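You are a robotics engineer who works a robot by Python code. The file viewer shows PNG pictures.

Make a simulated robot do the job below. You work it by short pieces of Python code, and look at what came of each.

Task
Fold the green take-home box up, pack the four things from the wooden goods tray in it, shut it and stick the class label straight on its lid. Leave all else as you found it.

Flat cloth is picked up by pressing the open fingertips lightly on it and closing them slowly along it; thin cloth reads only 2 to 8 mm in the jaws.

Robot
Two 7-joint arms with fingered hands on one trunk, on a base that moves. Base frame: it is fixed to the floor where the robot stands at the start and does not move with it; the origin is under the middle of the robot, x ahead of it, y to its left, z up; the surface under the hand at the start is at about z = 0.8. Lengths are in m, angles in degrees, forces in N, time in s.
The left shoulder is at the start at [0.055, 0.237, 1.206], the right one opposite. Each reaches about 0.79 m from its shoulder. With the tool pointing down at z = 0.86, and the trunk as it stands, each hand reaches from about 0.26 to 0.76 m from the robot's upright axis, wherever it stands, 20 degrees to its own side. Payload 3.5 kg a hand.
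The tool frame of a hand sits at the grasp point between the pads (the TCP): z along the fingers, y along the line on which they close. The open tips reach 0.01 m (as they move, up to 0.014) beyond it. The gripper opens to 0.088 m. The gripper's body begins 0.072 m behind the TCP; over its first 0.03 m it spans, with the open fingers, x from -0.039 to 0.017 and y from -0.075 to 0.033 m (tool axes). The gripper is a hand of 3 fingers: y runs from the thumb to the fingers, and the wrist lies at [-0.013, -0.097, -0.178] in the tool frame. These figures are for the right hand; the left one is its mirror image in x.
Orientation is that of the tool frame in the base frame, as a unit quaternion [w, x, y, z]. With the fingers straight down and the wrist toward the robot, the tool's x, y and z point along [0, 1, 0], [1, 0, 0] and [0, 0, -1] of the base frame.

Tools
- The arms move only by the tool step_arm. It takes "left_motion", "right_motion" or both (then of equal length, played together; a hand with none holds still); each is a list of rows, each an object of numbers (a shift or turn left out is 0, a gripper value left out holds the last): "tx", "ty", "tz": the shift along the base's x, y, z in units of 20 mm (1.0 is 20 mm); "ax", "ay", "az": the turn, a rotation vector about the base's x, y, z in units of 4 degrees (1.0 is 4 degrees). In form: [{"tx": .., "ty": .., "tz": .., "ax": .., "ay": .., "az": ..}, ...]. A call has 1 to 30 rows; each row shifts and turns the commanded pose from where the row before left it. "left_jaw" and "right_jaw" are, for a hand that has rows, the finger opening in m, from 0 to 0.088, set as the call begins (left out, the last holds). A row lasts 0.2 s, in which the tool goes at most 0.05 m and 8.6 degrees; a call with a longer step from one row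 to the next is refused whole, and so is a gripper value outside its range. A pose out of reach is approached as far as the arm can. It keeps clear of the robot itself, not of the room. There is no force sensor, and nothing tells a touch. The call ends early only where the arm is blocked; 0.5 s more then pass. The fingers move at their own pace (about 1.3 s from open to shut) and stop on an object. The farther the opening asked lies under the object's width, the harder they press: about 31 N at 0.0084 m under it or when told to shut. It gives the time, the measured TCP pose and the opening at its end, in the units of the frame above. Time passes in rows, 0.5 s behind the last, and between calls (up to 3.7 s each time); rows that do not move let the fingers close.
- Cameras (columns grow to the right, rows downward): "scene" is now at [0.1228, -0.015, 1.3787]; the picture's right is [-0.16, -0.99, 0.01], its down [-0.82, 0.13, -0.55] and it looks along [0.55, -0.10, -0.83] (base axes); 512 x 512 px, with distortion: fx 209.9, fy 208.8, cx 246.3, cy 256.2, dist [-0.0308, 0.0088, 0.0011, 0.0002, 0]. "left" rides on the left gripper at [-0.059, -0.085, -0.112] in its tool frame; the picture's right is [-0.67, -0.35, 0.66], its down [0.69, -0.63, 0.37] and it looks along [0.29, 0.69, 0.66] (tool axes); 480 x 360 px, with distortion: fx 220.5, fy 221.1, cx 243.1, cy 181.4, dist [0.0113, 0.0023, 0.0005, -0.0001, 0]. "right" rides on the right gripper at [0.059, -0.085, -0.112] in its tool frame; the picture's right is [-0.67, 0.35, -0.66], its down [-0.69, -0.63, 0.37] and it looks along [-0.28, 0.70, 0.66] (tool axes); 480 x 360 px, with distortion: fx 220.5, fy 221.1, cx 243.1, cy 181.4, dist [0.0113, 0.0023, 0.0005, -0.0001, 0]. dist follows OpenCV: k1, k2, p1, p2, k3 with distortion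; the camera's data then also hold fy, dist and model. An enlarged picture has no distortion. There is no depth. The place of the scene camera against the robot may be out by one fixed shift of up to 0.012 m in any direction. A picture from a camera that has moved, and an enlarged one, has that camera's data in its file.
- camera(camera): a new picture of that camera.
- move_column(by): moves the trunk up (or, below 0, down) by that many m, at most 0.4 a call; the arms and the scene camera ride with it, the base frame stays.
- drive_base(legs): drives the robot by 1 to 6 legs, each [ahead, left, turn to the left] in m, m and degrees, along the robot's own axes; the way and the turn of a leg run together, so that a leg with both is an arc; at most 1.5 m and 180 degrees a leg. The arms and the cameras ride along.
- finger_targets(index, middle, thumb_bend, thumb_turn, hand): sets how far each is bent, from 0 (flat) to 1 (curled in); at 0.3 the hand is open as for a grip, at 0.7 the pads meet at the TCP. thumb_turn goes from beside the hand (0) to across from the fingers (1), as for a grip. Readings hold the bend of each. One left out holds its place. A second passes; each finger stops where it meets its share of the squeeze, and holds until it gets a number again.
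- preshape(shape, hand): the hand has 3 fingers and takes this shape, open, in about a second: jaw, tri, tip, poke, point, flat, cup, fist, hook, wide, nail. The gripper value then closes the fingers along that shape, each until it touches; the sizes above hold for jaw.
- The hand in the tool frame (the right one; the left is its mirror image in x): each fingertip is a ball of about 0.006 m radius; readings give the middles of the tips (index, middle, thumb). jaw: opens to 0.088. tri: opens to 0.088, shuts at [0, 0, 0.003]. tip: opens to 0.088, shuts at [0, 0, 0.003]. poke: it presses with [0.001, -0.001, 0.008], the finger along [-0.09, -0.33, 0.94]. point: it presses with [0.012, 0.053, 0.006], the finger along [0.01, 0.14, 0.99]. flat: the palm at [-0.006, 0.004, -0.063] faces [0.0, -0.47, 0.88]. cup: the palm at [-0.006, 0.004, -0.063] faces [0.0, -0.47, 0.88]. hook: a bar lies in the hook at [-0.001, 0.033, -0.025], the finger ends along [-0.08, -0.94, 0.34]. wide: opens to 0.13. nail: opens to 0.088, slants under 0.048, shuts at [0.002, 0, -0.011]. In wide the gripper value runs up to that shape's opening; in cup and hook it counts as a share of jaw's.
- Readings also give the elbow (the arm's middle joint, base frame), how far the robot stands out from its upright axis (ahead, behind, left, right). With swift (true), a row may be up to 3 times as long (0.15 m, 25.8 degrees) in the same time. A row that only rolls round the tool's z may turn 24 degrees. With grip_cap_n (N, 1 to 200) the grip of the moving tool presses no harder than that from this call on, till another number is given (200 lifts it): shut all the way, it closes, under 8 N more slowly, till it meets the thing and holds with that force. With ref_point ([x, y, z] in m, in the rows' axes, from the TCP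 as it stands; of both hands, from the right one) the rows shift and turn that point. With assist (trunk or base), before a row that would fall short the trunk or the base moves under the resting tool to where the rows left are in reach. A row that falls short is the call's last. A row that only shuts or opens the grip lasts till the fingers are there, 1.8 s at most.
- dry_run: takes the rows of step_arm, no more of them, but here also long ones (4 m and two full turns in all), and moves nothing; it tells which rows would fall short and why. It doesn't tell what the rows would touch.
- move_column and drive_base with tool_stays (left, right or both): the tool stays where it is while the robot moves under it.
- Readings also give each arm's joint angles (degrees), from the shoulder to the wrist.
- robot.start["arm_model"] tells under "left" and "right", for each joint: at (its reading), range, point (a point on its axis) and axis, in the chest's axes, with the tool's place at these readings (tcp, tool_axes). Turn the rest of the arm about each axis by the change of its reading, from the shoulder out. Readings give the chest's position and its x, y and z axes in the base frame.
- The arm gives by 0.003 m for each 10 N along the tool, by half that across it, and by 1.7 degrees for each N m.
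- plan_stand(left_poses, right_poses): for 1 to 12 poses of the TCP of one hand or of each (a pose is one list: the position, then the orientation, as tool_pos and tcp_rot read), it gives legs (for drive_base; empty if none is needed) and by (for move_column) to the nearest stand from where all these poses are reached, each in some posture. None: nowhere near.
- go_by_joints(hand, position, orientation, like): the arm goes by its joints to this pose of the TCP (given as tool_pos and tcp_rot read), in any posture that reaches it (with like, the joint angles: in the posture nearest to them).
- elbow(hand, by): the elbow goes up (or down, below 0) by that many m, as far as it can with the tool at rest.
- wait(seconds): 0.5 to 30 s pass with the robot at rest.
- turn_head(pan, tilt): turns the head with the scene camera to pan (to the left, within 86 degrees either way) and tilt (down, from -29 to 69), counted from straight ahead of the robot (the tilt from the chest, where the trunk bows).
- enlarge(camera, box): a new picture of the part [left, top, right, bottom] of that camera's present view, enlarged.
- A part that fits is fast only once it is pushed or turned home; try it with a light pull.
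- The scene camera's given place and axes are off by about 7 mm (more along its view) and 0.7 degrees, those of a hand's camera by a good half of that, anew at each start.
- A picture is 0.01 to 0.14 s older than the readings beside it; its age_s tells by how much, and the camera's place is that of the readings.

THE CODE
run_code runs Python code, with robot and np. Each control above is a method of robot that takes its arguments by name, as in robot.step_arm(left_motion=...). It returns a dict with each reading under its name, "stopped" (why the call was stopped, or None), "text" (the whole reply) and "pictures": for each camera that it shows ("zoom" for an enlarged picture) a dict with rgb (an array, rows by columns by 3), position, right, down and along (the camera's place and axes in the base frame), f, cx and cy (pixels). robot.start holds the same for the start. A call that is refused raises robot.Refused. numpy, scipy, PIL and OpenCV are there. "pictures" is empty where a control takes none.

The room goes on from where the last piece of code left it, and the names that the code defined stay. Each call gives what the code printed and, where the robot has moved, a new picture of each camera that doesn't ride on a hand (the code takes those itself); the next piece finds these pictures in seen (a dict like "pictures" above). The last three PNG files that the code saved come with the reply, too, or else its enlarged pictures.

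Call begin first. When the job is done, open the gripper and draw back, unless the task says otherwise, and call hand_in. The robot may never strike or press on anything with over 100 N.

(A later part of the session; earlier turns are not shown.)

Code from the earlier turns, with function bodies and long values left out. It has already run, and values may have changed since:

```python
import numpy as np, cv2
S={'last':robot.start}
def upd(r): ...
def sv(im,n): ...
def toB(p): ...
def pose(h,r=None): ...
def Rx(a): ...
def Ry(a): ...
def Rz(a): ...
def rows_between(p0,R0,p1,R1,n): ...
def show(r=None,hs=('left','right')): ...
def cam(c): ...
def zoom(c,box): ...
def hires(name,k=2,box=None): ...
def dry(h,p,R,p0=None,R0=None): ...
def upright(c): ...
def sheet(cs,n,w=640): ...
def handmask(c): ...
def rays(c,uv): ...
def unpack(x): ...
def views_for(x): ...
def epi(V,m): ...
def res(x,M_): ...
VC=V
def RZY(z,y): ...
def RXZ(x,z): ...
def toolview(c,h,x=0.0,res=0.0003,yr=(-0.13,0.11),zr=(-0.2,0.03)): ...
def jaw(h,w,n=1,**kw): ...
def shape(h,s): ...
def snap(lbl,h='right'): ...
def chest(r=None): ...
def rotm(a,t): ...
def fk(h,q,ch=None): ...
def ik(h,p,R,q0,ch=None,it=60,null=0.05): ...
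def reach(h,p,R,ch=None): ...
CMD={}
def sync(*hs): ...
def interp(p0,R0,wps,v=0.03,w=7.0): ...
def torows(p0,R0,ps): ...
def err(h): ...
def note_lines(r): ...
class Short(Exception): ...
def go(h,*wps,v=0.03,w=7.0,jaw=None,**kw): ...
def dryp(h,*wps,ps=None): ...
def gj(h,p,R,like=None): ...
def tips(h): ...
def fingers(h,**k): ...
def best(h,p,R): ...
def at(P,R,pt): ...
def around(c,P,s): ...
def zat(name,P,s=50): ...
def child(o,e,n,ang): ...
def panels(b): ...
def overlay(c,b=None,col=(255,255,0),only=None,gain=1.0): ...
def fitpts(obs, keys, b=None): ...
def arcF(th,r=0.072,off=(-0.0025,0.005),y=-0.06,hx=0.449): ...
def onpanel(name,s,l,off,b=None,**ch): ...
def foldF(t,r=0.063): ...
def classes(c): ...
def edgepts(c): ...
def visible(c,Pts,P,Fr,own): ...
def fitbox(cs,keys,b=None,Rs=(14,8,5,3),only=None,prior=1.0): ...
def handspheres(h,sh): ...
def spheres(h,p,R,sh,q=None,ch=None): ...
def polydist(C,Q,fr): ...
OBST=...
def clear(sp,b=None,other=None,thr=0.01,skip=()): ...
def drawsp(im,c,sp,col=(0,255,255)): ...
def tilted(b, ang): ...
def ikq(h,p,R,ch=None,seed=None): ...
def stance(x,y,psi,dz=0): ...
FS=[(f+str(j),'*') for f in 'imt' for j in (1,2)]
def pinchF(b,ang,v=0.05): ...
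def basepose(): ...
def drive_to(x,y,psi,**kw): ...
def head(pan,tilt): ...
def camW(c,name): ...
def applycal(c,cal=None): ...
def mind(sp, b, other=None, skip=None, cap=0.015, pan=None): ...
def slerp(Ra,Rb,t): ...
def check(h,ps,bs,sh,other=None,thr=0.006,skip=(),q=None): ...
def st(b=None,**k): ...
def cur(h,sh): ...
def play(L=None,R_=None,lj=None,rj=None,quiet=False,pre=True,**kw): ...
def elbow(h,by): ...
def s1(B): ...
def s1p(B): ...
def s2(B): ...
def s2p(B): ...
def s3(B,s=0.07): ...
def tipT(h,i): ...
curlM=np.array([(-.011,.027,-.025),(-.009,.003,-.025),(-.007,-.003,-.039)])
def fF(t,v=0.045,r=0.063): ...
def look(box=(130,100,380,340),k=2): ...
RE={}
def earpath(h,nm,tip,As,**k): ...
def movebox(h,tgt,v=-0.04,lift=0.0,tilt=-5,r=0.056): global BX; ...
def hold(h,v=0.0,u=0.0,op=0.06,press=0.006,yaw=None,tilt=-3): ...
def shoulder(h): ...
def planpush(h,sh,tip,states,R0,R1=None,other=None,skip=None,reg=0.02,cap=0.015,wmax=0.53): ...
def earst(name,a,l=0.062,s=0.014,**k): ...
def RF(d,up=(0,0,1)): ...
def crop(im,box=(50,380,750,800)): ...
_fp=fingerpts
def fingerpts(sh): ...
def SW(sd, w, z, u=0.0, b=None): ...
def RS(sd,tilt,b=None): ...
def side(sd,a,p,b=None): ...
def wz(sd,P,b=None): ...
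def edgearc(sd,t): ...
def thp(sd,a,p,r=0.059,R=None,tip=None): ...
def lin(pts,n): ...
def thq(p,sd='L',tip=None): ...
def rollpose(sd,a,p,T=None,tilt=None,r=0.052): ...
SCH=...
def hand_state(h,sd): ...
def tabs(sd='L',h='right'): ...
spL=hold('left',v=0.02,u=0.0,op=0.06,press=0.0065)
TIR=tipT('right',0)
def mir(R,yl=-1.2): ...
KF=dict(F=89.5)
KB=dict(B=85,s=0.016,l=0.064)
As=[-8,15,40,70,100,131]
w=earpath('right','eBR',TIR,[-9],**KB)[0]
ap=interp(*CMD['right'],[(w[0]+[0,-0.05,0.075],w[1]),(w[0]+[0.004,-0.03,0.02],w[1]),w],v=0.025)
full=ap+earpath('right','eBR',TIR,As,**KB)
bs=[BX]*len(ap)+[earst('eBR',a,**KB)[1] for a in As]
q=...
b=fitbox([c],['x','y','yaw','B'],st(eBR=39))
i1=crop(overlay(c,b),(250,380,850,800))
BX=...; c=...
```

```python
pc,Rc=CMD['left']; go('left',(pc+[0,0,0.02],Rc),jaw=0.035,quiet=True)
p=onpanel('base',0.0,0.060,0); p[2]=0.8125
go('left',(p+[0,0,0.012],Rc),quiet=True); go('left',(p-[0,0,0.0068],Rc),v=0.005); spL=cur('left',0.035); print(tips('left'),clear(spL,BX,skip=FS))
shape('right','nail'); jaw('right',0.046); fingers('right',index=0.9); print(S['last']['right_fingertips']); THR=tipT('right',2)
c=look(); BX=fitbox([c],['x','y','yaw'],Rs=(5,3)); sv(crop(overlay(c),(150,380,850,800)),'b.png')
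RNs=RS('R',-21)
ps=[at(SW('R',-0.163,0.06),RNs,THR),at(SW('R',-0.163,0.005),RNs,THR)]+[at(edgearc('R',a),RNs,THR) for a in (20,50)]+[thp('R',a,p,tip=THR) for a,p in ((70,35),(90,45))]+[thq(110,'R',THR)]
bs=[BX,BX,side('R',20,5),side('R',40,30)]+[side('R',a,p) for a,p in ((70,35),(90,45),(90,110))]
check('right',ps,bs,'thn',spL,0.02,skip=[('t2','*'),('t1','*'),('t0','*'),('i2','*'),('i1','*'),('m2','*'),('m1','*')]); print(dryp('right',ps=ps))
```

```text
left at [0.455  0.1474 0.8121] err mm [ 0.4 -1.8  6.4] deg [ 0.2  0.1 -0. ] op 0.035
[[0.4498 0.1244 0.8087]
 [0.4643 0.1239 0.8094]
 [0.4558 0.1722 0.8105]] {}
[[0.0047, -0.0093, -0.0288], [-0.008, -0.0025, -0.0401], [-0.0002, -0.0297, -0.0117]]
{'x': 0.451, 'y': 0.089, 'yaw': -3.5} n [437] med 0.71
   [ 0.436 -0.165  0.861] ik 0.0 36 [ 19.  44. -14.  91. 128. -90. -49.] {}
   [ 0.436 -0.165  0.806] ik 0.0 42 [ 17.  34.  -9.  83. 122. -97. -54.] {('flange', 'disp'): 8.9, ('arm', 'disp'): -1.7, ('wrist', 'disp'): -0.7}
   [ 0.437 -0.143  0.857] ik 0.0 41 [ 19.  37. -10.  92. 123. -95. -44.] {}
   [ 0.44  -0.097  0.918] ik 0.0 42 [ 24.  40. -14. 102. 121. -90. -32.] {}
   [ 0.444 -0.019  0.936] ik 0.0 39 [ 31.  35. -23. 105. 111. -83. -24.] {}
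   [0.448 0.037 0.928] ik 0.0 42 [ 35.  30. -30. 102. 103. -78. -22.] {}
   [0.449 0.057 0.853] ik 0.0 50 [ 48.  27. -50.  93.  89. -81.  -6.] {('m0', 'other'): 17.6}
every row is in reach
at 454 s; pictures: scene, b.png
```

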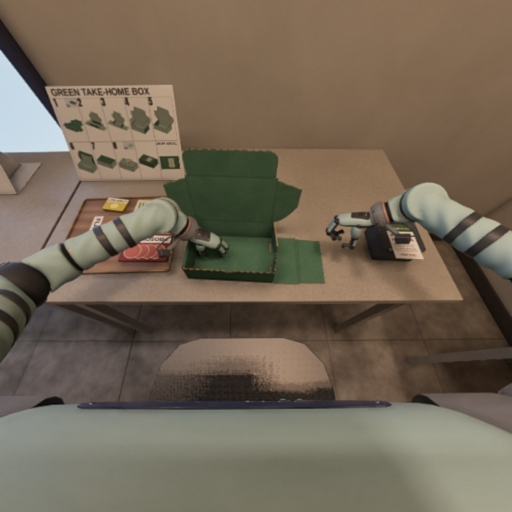

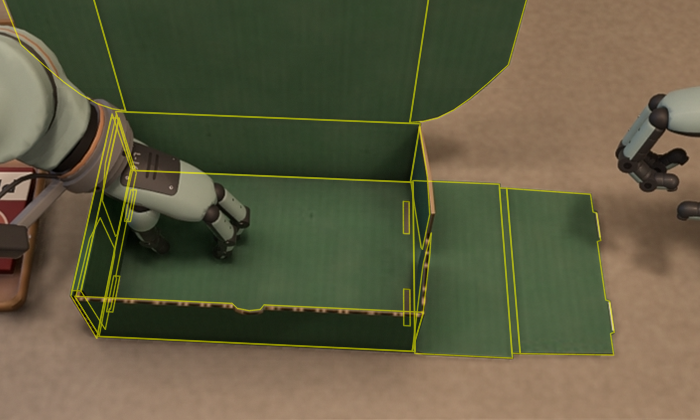

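```python
shape('right','nail'); jaw('right',0.022); fingers('right',index=0.0); upd(robot.wait(seconds=0.5)); print(S['last']['right_fingertips']); THR2=tipT('right',2)
TH2=dict(i=_fp('flat')['i'],m=curlM,t=np.array([(.006,-.037,-.044),(.003,-.037,-.0165),THR2]))
RN2=RS('R',-8)
check('right',[at(SW('R',-0.163,0.005),RN2,THR2)],[BX],TH2,spL,0.03,skip=[(f+str(j),'*') for f in 't' for j in range(3)])
go('right',at(SW('R',-0.163,0.06),RN2,THR2))
if np.linalg.norm(err('right')[0])>0.002: sync('right')
go('right',at(SW('R',-0.163,0.010),RN2,THR2),v=0.02)
for w,z in [(-0.163,0.0065),(-0.163,0.004),(-0.158,0.004),(-0.155,0.004),(-0.152,0.004)]:
    r=go('right',at(SW('R',w,z),RN2,THR2),quiet=True,v=0.003); print(w,z,wz('R',tips('right')[2]),(err('right')[0]*1000).round(1),r['right_fingertips'][2])
i1=zat('right',tips('right')[2],60)
for w,z in [(-0.151,0.009),(-0.1505,0.014),(-0.150,0.020)]:
    r=go('right',at(SW('R',w,z),RN2,THR2),quiet=True,v=0.003); print(w,z,wz('R',tips('right')[2]),(err('right')[0]*1000).round(1),r['right_fingertips'][2])
sv(sheet([i1,zat('right',tips('right')[2],60)],2,480),'a.png')
```

```text
[[0.0098, 0.0761, -0.0167], [-0.0066, -0.0029, -0.0405], [0.0014, -0.017, -0.0116]]
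   [ 0.436 -0.178  0.797] ik 0.0 47 [ 23.  47. -27.  88. 117. -81. -52.] {('i1', 'sR'): 23.7, ('i2', 'sR'): 17.7, ('i1', 'pR'): 23.1, ('i2', 'pR'): 18.3, ('i1', 'iR'): 23.1, ('m1', 'iR'): 13.1, ('i2', 'iR'): 20.4, ('m0', 'iR'): 15.4, ('m2', 'iR'): 16.7, ('wrist', 'disp'): 28.1, ('arm', 'disp'): 27.1, ('i1', 'table'): 25.6, ('m1', 'table'): 15.6, ('i2', 'table'): 20.2, ('m0', 'table'): 17.9, ('m2', 'table'): 19.2}
right at [ 0.4357 -0.1802  0.8526] err mm [-0.6 -1.9  0.2] deg [ 0.2 -0.   0.4] op 0.0833
right at [ 0.4353 -0.1756  0.8009] err mm [-1.   2.7 -1.5] deg [ 0.1  0.  -0.3] op 0.0833
-0.163 0.0065 [-0.1613  0.0057 -0.    ] [ 0.1  1.7 -0.8] [0.0014, -0.017, -0.0116]
-0.163 0.004 [-0.1619  0.0035 -0.0006] [-0.4  1.1 -0.5] [0.0014, -0.017, -0.0116]
-0.158 0.004 [-0.1579  0.0069  0.0003] [0.1 1.  1.6] [0.001, -0.0177, -0.013]
-0.155 0.004 [-0.1567  0.0058 -0.0007] [-0.7  0.5  1.8] [0.0013, -0.0192, -0.0119]
-0.152 0.004 [-0.1571  0.0044 -0.0013] [-1.  -1.1  1.2] [0.0017, -0.0211, -0.0112]
-0.151 0.009 [-0.156   0.0066  0.0004] [-0.3  0.2 -0.5] [0.0006, -0.0225, -0.0103]
-0.1505 0.014 [-0.1564  0.0103 -0.0006] [-1.3 -0.5 -1.7] [0.0006, -0.0225, -0.0103]
-0.15 0.02 [-0.1562  0.0187 -0.0008] [-1.5 -0.9  0.6] [0.0006, -0.0225, -0.0103]
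at 468 s; pictures: scene, a.png
```

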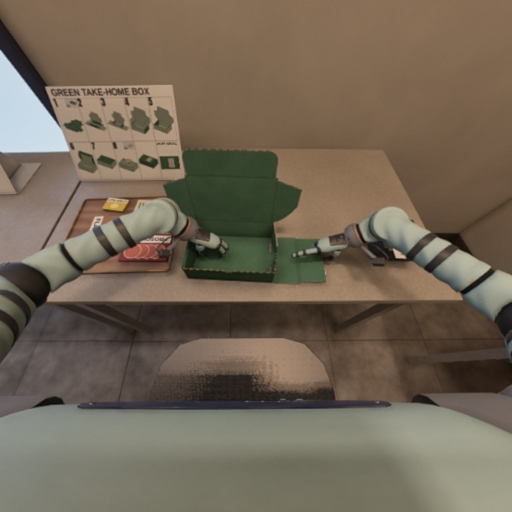

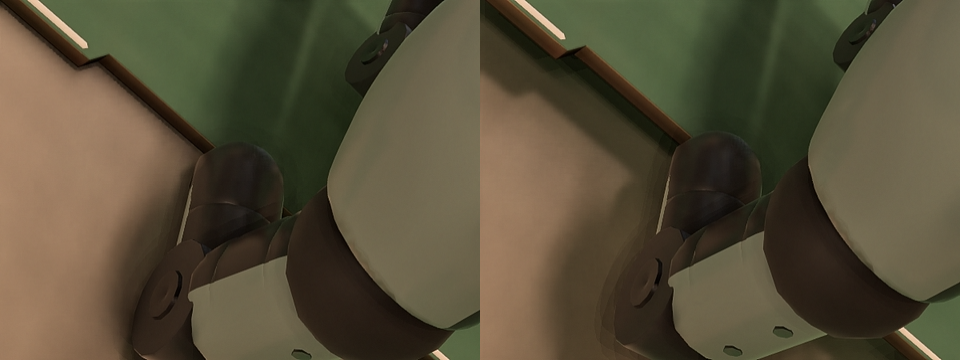

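```python
play(R_=[at(edgearc('R',t),RN2,THR2) for t in np.arange(8,57,3)]); print(wz('R',tips('right')[2]),S['last']['right_fingertips'][2])
c=look(); i1=crop(overlay(c,side('R',41,35)),(250,380,850,800))
play(R_=[at(edgearc('R',t)+SW('R',-0.002,0)-SW('R',0,0),RN2,THR2) for t in (52,47,42,37)]+[at(SW('R',-0.135,0.098),RN2,THR2),at(SW('R',-0.155,0.105),RN2,THR2),at(SW('R',-0.165,0.105),RN2,THR2)])
shape('right','nail'); jaw('right',0.046); fingers('right',index=0.9); upd(robot.wait(seconds=0.5)); THR=tipT('right',2); print(S['last']['right_fingertips'])
c=look(); cr=hires('right',2); BX=fitbox([c,cr],['x','y','yaw','sR','iR'],side('R',14,8),Rs=(20,14,8,5,3)); sv(np.hstack([i1,crop(overlay(c),(250,380,850,800))]),'b.png')
```

```text
right at [ 0.4417 -0.097   0.9178] err mm [ 0.5  0.7 -0.1] deg [-0.1 -0.  -0.3] op 0.0835
[-0.0825  0.1245  0.    ] [0.0018, -0.0181, -0.0108]
right at [ 0.4375 -0.1775  0.8961] err mm [ 1.3  2.8 -1.3] deg [-0.1 -0.  -0.3] op 0.0835
[[0.003, -0.0135, -0.0325], [-0.0066, -0.0029, -0.0405], [0.0007, -0.0287, -0.0113]]
{'x': 0.4511, 'y': 0.0895, 'yaw': -3.6, 'sR': 1.1, 'iR': -3.4} n [435, 249] med 0.73
at 480 s; pictures: scene, b.png
```

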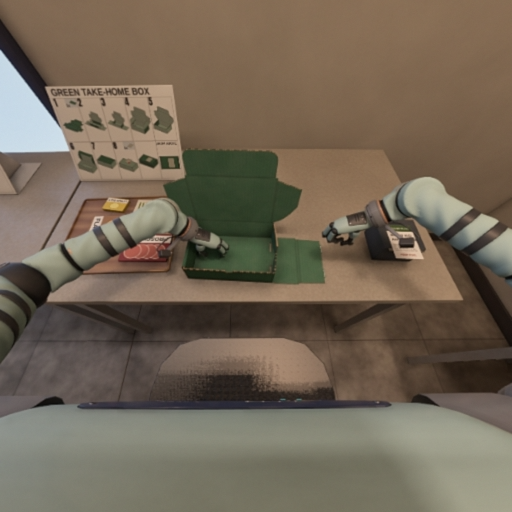

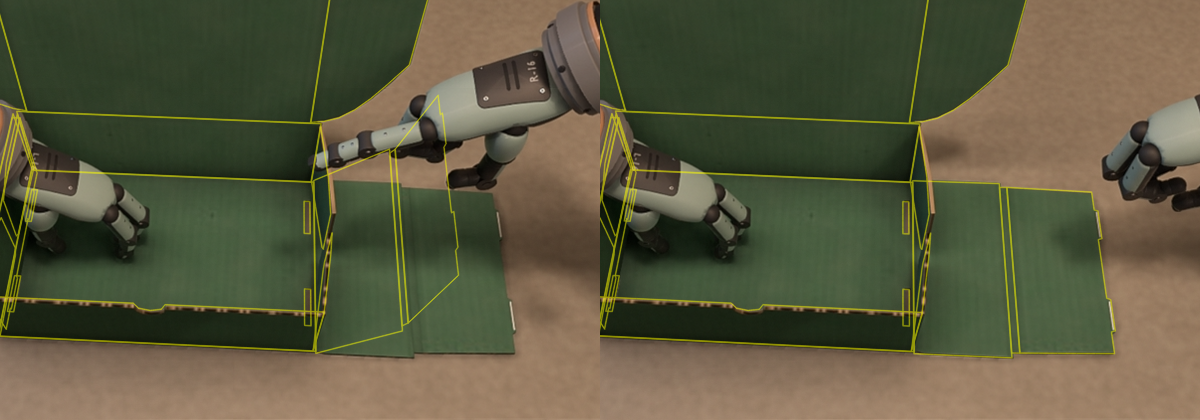

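```python
BX.update(sR=0,pR=0,iR=0); OBST['disp']=((0.40,-0.467,0.8),(0.55,-0.343,0.883))
RNs=RS('R',-20)
go('right',at(SW('R',-0.165,0.05),RNs,THR)); sync('right')
go('right',at(SW('R',-0.163,0.020),RNs,THR),v=0.02); print(clear(cur('right','thn'),None,thr=0.05,skip=[(f+str(j),'*') for f in 'imt' for j in range(3)]))
for w,z in [(-0.163,0.0065),(-0.163,0.004),(-0.158,0.004),(-0.155,0.004),(-0.152,0.004)]:
    r=go('right',at(SW('R',w,z),RNs,THR),quiet=True,v=0.004); print(w,z,wz('R',tips('right')[2]),(err('right')[0]*1000).round(1),r['right_fingertips'][2])
for w,z in [(-0.151,0.009),(-0.150,0.016),(-0.148,0.028)]:
    r=go('right',at(SW('R',w,z),RNs,THR),quiet=True,v=0.003); print(w,z,wz('R',tips('right')[2]),(err('right')[0]*1000).round(1),r['right_fingertips'][2])
i1=zat('right',tips('right')[2],80)
def edgearc(sd,t):
    r=0.1503-0.0065*(t/55); a=np.radians(t); return SW(sd,-r*np.cos(a)-0.0003,r*np.sin(a)+0.004)
play(R_=[at(edgearc('R',t),RNs,THR) for t in np.arange(11,30,2)]); print(wz('R',tips('right')[2]),S['last']['right_fingertips'][2])
sv(sheet([i1,cam('right')],2,480),'a.png')
```

```text
right at [ 0.4353 -0.1655  0.8484] err mm [-0.3  1.9 -2.3] deg [-0.2  0.1 -0.3] op 0.012
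right at [ 0.4366 -0.1646  0.823 ] err mm [0.8 0.8 2.3] deg [ 0.3 -0.  -0.3] op 0.012
{('flange', 'disp'): 39.1, ('arm', 'disp'): 30.5, ('cam', 'disp'): 45.5, ('wrist', 'disp'): 31.5}
-0.163 0.0065 [-0.1631  0.0079  0.0002] [ 0.4 -0.1  1.6] [0.0007, -0.0287, -0.0113]
-0.163 0.004 [-0.163   0.0057 -0.0003] [-0.1 -0.   1.9] [0.0007, -0.0287, -0.0113]
-0.158 0.004 [-0.1581  0.0063  0.0008] [ 0.9 -0.1  2.4] [0.0007, -0.0287, -0.0113]
-0.155 0.004 [-0.1581  0.005   0.0013] [ 1.2 -1.8  1.7] [0.0005, -0.0302, -0.0112]
-0.152 0.004 [-0.1583  0.0048 -0.0004] [-0.2 -4.4  2.1] [0.0009, -0.0309, -0.0108]
-0.151 0.009 [-0.1559  0.0071  0.001 ] [ 0.1 -2.   0.9] [-0.0002, -0.0323, -0.0097]
-0.15 0.016 [-0.154   0.0147 -0.0006] [-0.3 -1.1  1.6] [0.001, -0.0323, -0.0096]
-0.148 0.028 [-0.1507  0.027  -0.0018] [-1.2 -0.9  1.1] [0.0013, -0.0311, -0.01]
right at [ 0.4378 -0.1321  0.877 ] err mm [-0.1 -0.8  1.1] deg [0.  0.1 0. ] op 0.0124
[-0.1307  0.0754  0.001 ] [-0.0003, -0.0301, -0.0109]
at 491 s; pictures: scene, a.png
```

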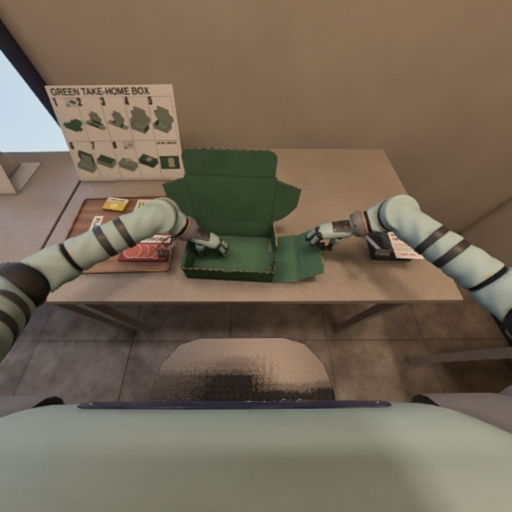

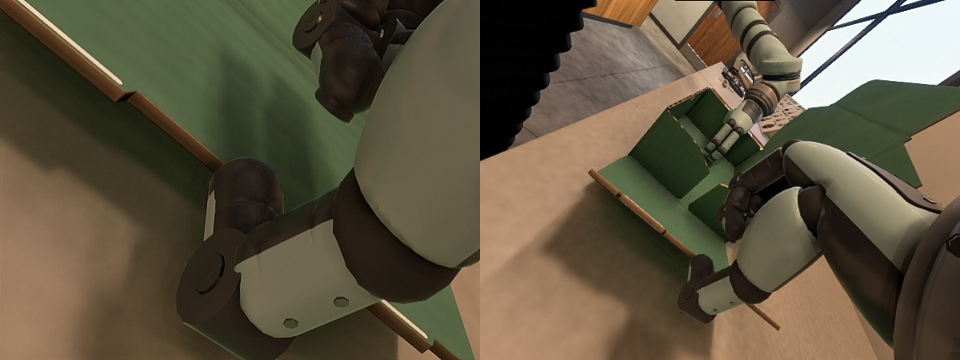

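```python
play(R_=[at(edgearc('R',t),RNs,THR) for t in np.arange(31,59,2.5)]); print(wz('R',tips('right')[2]),S['last']['right_fingertips'][2])
c=look(); i1=crop(overlay(c,side('R',41,40)),(250,380,850,800))
play(R_=[at(edgearc('R',t)+SW('R',-0.003,0)-SW('R',0,0),RNs,THR) for t in (54,49,44,38)]+[at(SW('R',-0.135,0.100),RNs,THR),at(SW('R',-0.155,0.100),RNs,THR),at(SW('R',-0.165,0.085),RNs,THR)])
c=look(); cr=hires('right',2); BX=fitbox([c,cr],['x','y','yaw','sR','iR'],side('R',14,10),Rs=(25,14,8,5,3)); sv(np.hstack([i1,crop(overlay(c),(250,380,850,800))]),'b.png'); print(BX['pR']+BX['iR'],wz('R',onpanel('iR',0.0715,0,0)))
```

```text
right at [ 0.4411 -0.0797  0.9276] err mm [-0.2 -1.9  0.6] deg [ 0.2 -0.1 -0. ] op 0.0122
[-0.0783  0.1259  0.0009] [-0.0003, -0.0301, -0.0109]
right at [ 0.436  -0.1687  0.8864] err mm [ 0.4 -1.2  0.7] deg [ 0.2 -0.1 -0. ] op 0.0122
{'x': 0.4513, 'y': 0.0913, 'yaw': -3.7, 'sR': 15.8, 'iR': 2.5} n [434, 237] med 0.74
7.544132491249528 [-0.1431  0.0508  0.    ]
at 496 s; pictures: scene, b.png
```

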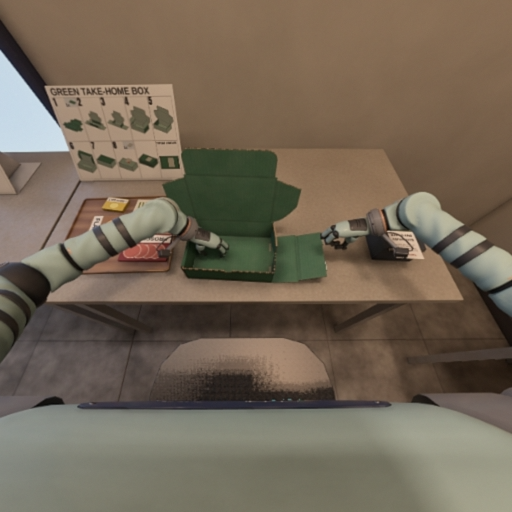

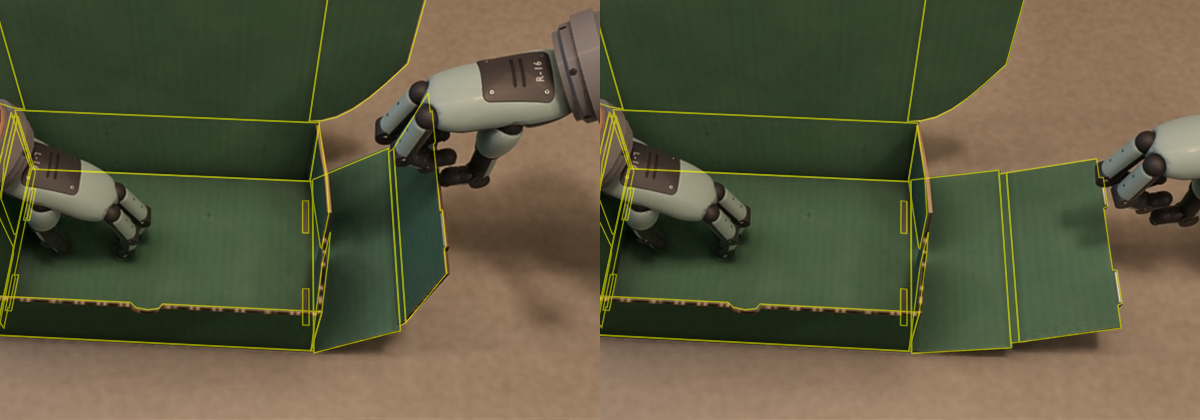

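```python
go('right',at(SW('R',-0.161,0.034),RNs,THR),thp('R',13.5,8,0.061,tip=THR),v=0.015)
play(R_=[thp('R',a,p,tip=THR) for a,p in lin([(13.5,8),(41,25),(65,35),(88,45)],6)])
c=look(); cl=hires('left',2); b=fitbox([c,cl],['x','y','yaw','sR','iR','F','B'],side('R',88,44),Rs=(14,8,5,3)); b.update(eFR=89,eBR=89); sv(np.hstack([cv2.resize(overlay(cl,b,gain=1.3),(560,420)),crop(overlay(c,b),(250,380,850,800))]),'b.png')
```

```text
right at [ 0.437  -0.1381  0.8376] err mm [0.  0.3 2. ] deg [0.2 0.1 0. ] op 0.0122
right at [0.4483 0.0318 0.9309] err mm [ 0.1 -1.8  1.9] deg [0.1 0.  0. ] op 0.012
{'x': 0.4518, 'y': 0.093, 'yaw': -3.7, 'sR': 87.3, 'iR': 23.7, 'F': 89.0, 'B': 86.2} n [329, 112] med 0.68
at 502 s; pictures: scene, b.png
```

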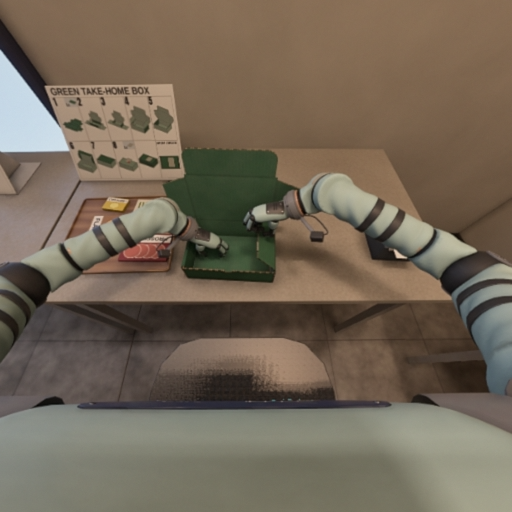

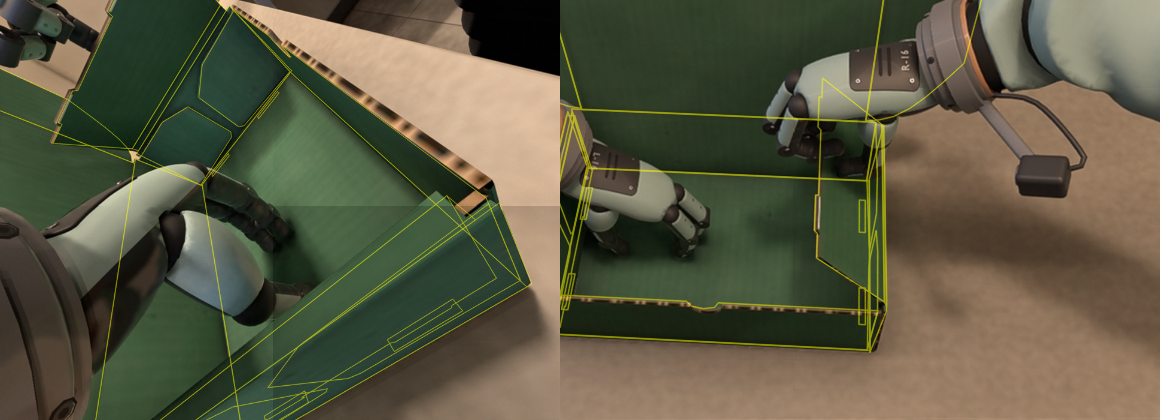

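```python
BX.update(x=b['x'],y=b['y'],yaw=b['yaw'],eFR=89,eBR=89,F=89,B=86)
play(R_=[thq(p,'R',THR) for p in np.arange(50,111,5)])
c=look(); i1=crop(overlay(c,side('R',90,110)),(250,380,850,800))
play(R_=[thq(p,'R',THR) for p in (103,95,87,79,71)]+[thp('R',a,p,tip=THR) for a,p in lin([(90,71),(80,60),(55,48),(45,40)],4)])
pc,Rc=CMD['right']; go('right',(pc+[0,-0.06,0.02],Rc))
shape('right','jaw'); jaw('right',0.088)
c=look(); cl=hires('left',2); BX=fitbox([c,cl],['x','y','yaw','sR','iR'],side('R',64,64),Rs=(10,8,5,3)); sv(np.hstack([i1,crop(overlay(c),(250,380,850,800))]),'b.png'); print(BX['pR']+BX['iR'])
```

```text
right at [0.4508 0.0609 0.8563] err mm [0.4 1.  2.6] deg [-0.1 -0.1 -0.1] op 0.0116
right at [ 0.4428 -0.0665  0.9183] err mm [0.6 0.2 1.2] deg [ 0.3 -0.  -0.2] op 0.0117
right at [ 0.4432 -0.1275  0.9394] err mm [ 1.  -0.8  2.3] deg [ 0.3 -0.1 -0.3] op 0.0117
{'x': 0.4518, 'y': 0.0933, 'yaw': -4.2, 'sR': 62.6, 'iR': 32.4} n [398, 90] med 1.04
64.39581534368648
at 511 s; pictures: scene, b.png
```

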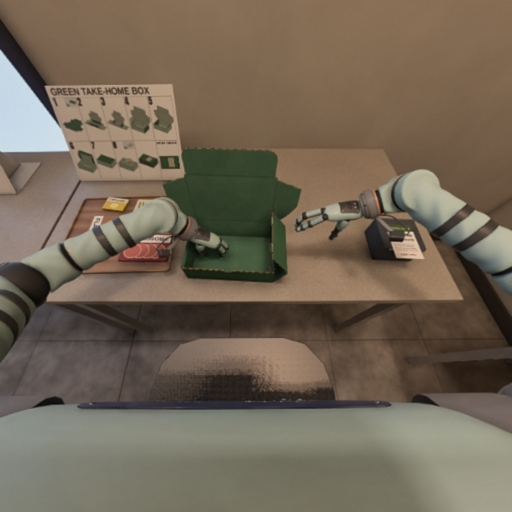

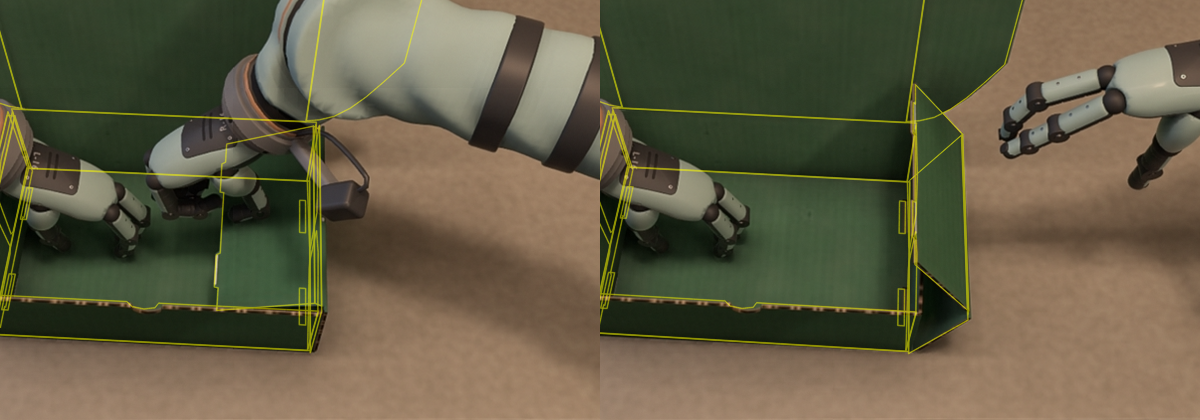

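```python
c=hires('scene',2,(170,200,310,300))
b=fitbox([look()],['x','y','yaw','B','lid','wL','wR'],Rs=(8,5,3),only=['lid','wL','wR','tuck','F','B'])
sv(overlay(c,b,gain=1.5),'a.png')
```

```text
{'x': 0.4512, 'y': 0.0909, 'yaw': -3.7, 'B': 83.9, 'lid': 3.3, 'wL': -1.0, 'wR': 3.3} n [216] med 0.3
at 511 s; pictures: a.png
```

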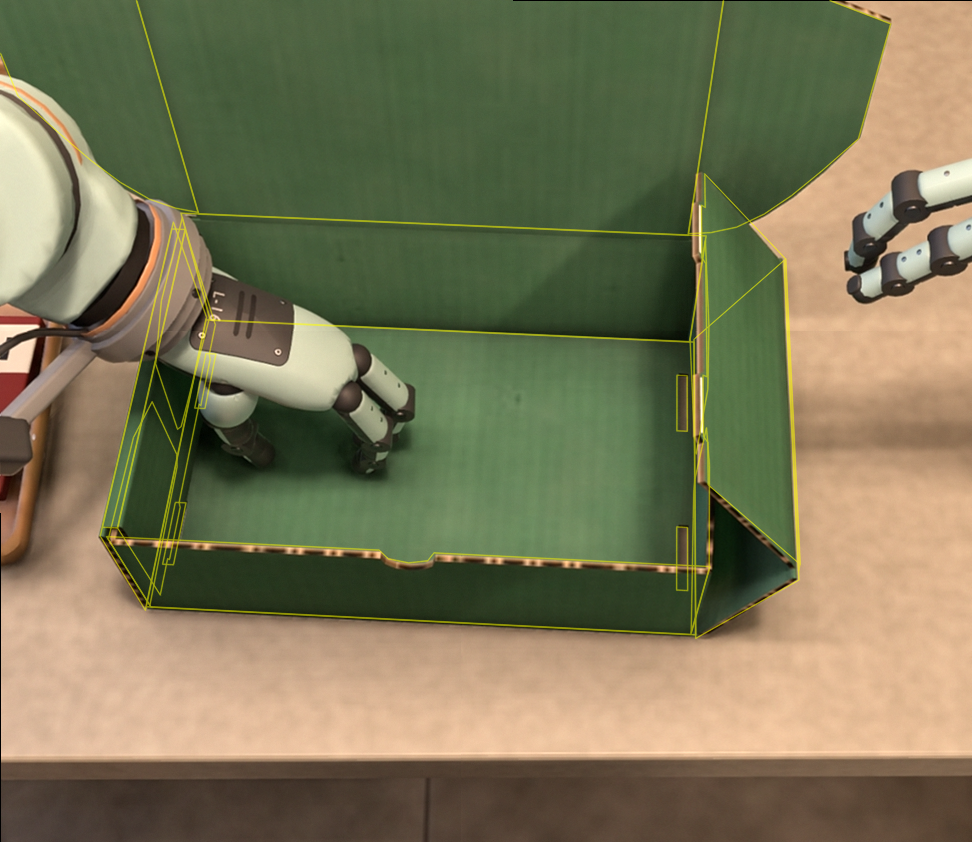

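```python
BX.update(x=b['x'],y=b['y'],yaw=b['yaw'],B=85,lid=2)
P,R,op=rollpose('R',*SCH[0]); go('right',(P+[0,-0.025,0.005],R)); sync('right')
go('right',*[rollpose('R',*s_)[:2] for s_ in SCH[:5]],v=0.008); print(hand_state('right','R'))
for s_ in SCH[5:10]:
    P,R,op=rollpose('R',*s_); go('right',(P,R),v=0.004,w=2.5,jaw=op,quiet=True); print(s_,hand_state('right','R'))
tabs('R','left')
```

```text
right at [ 0.4392 -0.125   0.9042] err mm [ 0.1 -1.3 -0.8] deg [ 0.4  0.  -0. ] op 0.0876
right at [ 0.4452 -0.0193  0.8664] err mm [1.1 1.2 2.3] deg [-0.3 -0.1 -0.1] op 0.0879
('idx', array([0.0579, 0.087 ]), 'mid', array([0.0578, 0.0865]), 'th', array([-0.0306,  0.039 ]), 'op', 0.0879, array([1.1, 1.2, 2.3]))
(90, 100, (-0.014, 0.043), None) ('idx', array([0.033 , 0.0666]), 'mid', array([0.0349, 0.0701]), 'th', array([0.0034, 0.0542]), 'op', 0.0272, array([ 0.3, -2.5,  0.4]))
(90, 112, (-0.008, 0.043), None) ('idx', array([0.0578, 0.0666]), 'mid', array([0.0599, 0.0679]), 'th', array([-0.0084,  0.0446]), 'op', 0.0582, array([-0.7,  0.6,  1.4]))
(90, 126, (-0.0072, 0.039), None) ('idx', array([0.0532, 0.0555]), 'mid', array([0.0546, 0.0551]), 'th', array([-0.0068,  0.0415]), 'op', 0.0499, array([0.2, 0.6, 2.7]))
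(90, 140, (-0.0072, 0.033), None) ('idx', array([0.0459, 0.0426]), 'mid', array([0.0462, 0.0432]), 'th', array([-0.0019,  0.0359]), 'op', 0.0398, array([0.1, 0.8, 1.3]))
(90, 154, (-0.0072, 0.028), None) ('idx', array([0.0376, 0.0339]), 'mid', array([0.0368, 0.0334]), 'th', array([-0.0006,  0.0324]), 'op', 0.0304, array([0.1, 1.6, 1.6]))
at 523 s; pictures: scene, a.png
```

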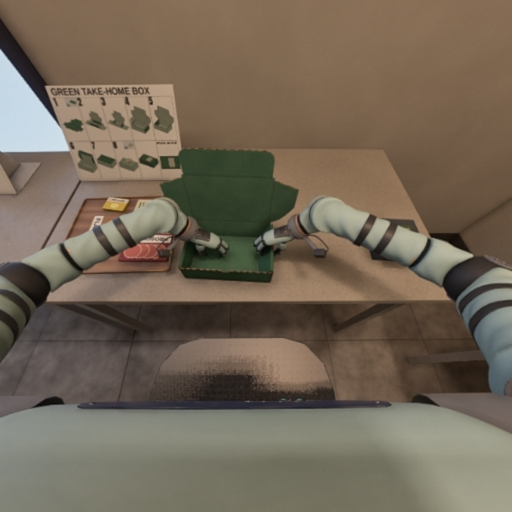

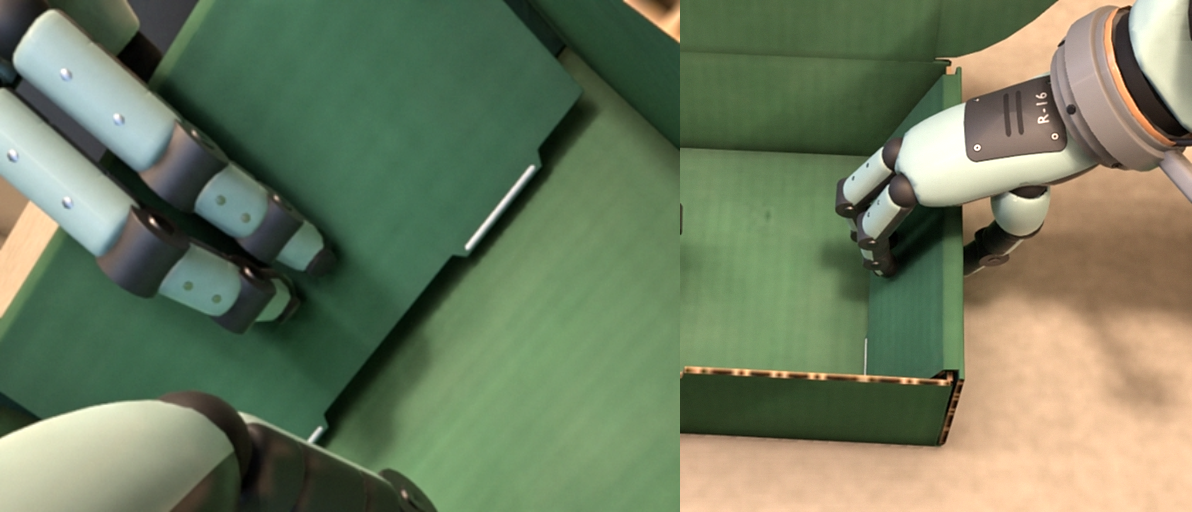

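```python
b=fitbox([look()],['x','y','yaw','B','lid'],st(y=0.097),Rs=(8,5,3),only=['lid','wL','wR','tuck','F','B']); BX.update(x=b['x'],y=b['y'],yaw=b['yaw'])
P,R,op=rollpose('R',*SCH[10]); go('right',(P+[0,0,0.002],R),v=0.003,jaw=0.021,quiet=True); print(hand_state('right','R'))
P,R,op=rollpose('R',*SCH[-1])
go('right',(P+[0,0.002,0.008],R),v=0.002,jaw=0.0,quiet=True); print(hand_state('right','R'))
go('right',(P+[0,0.0,0.009],R),v=0.001,quiet=True); print(hand_state('right','R'))
tabs('R','left')
```

```text
{'x': 0.4514, 'y': 0.0981, 'yaw': -3.7, 'B': 84.9, 'lid': 2.1} n [198] med 0.31
('idx', array([0.0257, 0.0307]), 'mid', array([0.0266, 0.0319]), 'th', array([-0.004 ,  0.0324]), 'op', 0.0215, array([0.6, 0.7, 3.2]))
('idx', array([0.0226, 0.0314]), 'mid', array([0.0235, 0.0321]), 'th', array([-0.0051,  0.0335]), 'op', 0.0177, array([-1.3,  1.4,  1.7]))
('idx', array([0.0092, 0.0327]), 'mid', array([0.0106, 0.0337]), 'th', array([-0.0061,  0.035 ]), 'op', 0.0109, array([ 1.1, -2.3, -0.3]))
at 526 s; pictures: scene, a.png
```

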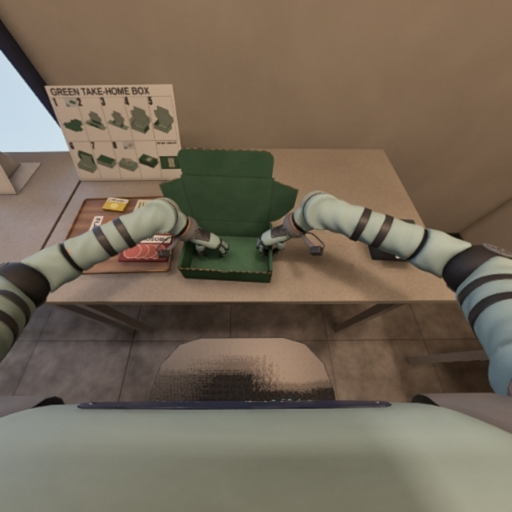

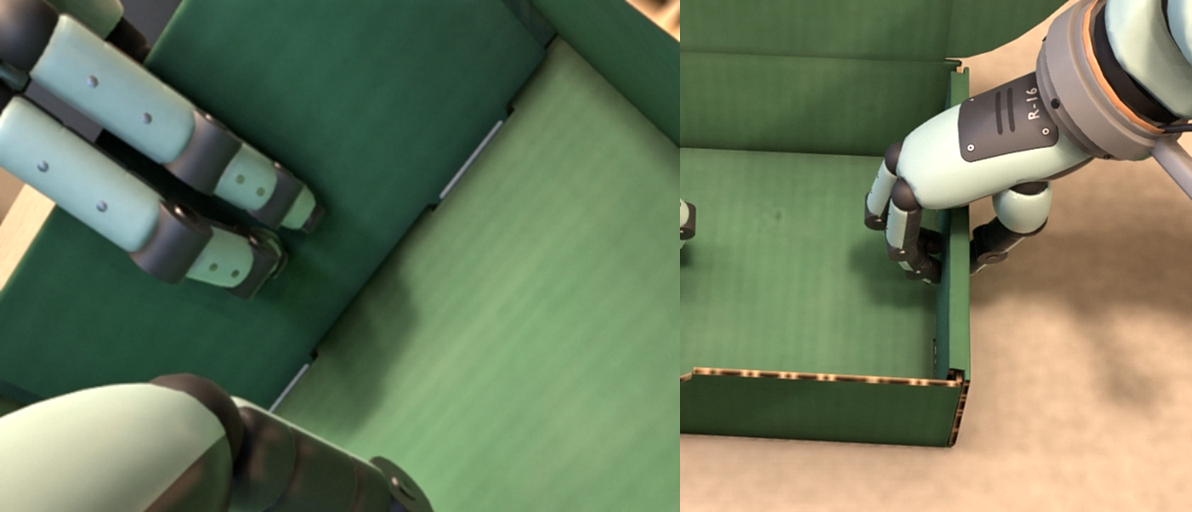

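```python
go('right',(P+[0,0.0,0.003],R),v=0.001,quiet=True); print(hand_state('right','R'))
go('right',(P+[0,0.0,0.007],R),quiet=True)
jaw('right',0.03); jaw('right',0.05)
go('right',(P+[0,0.0,0.085],R),v=0.015)
BX.update(sR=90,pR=90,iR=90,eFR=90,eBR=90)
z1=zat('left',SW('R',0.01,0.015),75)
pc,Rc=CMD['left']; go('left',(pc+[0,0,0.10],Rc),([0.40,0.33,0.97],Rc),quiet=True)
z2=zat('right',SW('L',0.01,0.015),60)
pc,Rc=CMD['right']; go('right',([0.42,-0.17,0.97],Rc),quiet=True)
sv(np.clip(sheet([z1,z2],2)*1.6,0,255).astype(np.uint8),'a.png')
c=hires('scene',2,(160,195,300,300)); BX=fitbox([look()],['x','y','yaw','F','B','lid'],Rs=(8,5,3),only=['lid','wL','wR','tuck','F','B']); sv(np.clip(c['rgb']*1.5,0,255).astype(np.uint8),'b.png')
```

```text
('idx', array([0.0102, 0.032 ]), 'mid', array([0.0116, 0.0329]), 'th', array([-0.004 ,  0.0341]), 'op', 0.0109, array([ 0.3, -1.2,  4.9]))
right at [ 0.4441 -0.0206  0.9143] err mm [0.3 1.1 2.1] deg [-0.3 -0.1 -0.3] op 0.0483
{'x': 0.451, 'y': 0.0984, 'yaw': -3.8, 'F': 89.2, 'B': 84.6, 'lid': 2.4} n [215] med 0.28
at 538 s; pictures: scene, a.png, b.png
```

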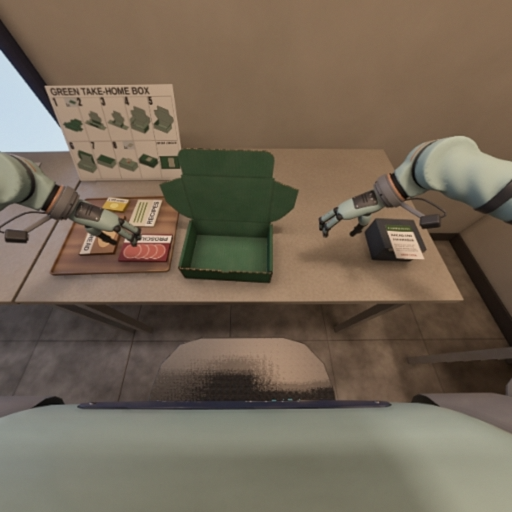

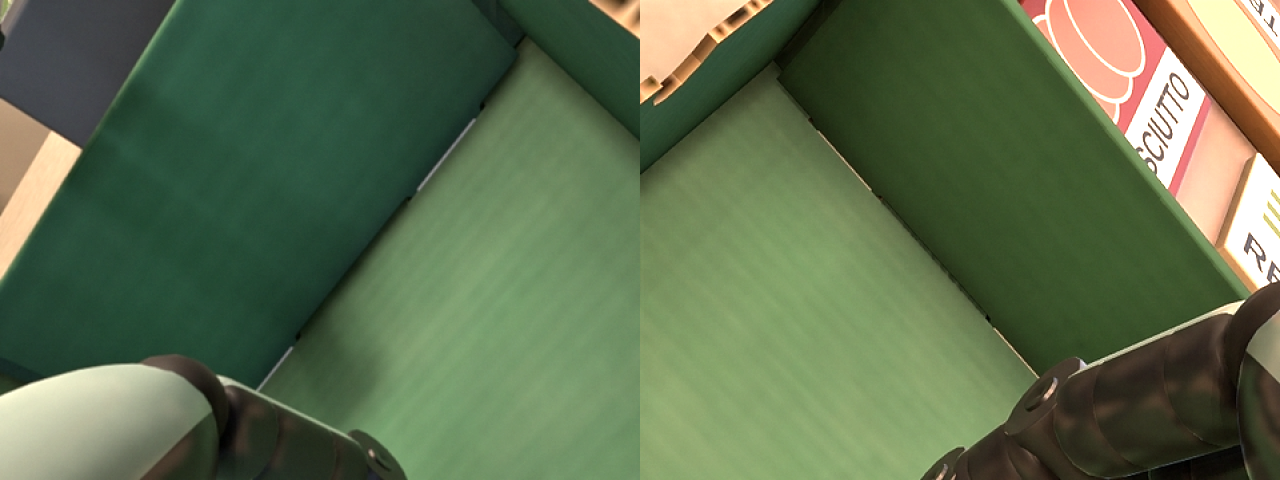

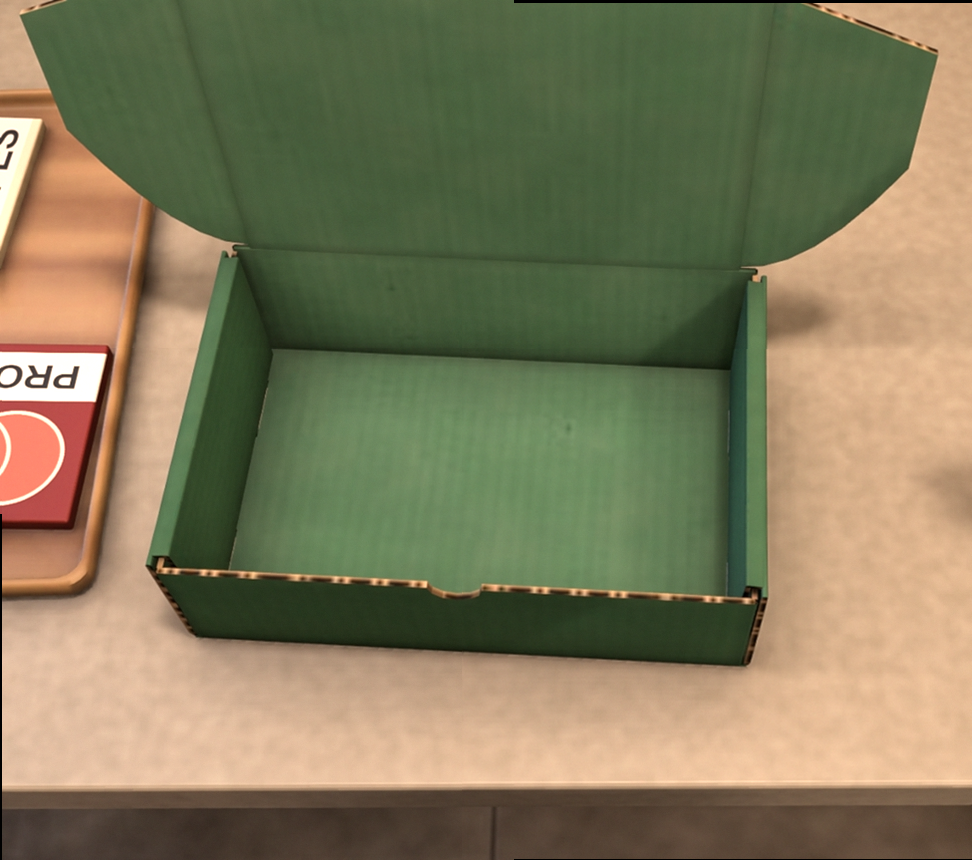

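```python
a=VC[3]; b_=VC[16]; print(a['rgb'].shape,b_['rgb'].shape)
sv(a['rgb'][140:640,430:936].repeat(2,0).repeat(2,1),'a.png'); sv(cv2.resize(b_['rgb'][500:800,60:560],None,fx=2.5,fy=2.5,interpolation=cv2.INTER_CUBIC),'b.png')
```

```text
(700, 936, 3) (1048, 1482, 3)
at 538 s; pictures: a.png, b.png
```

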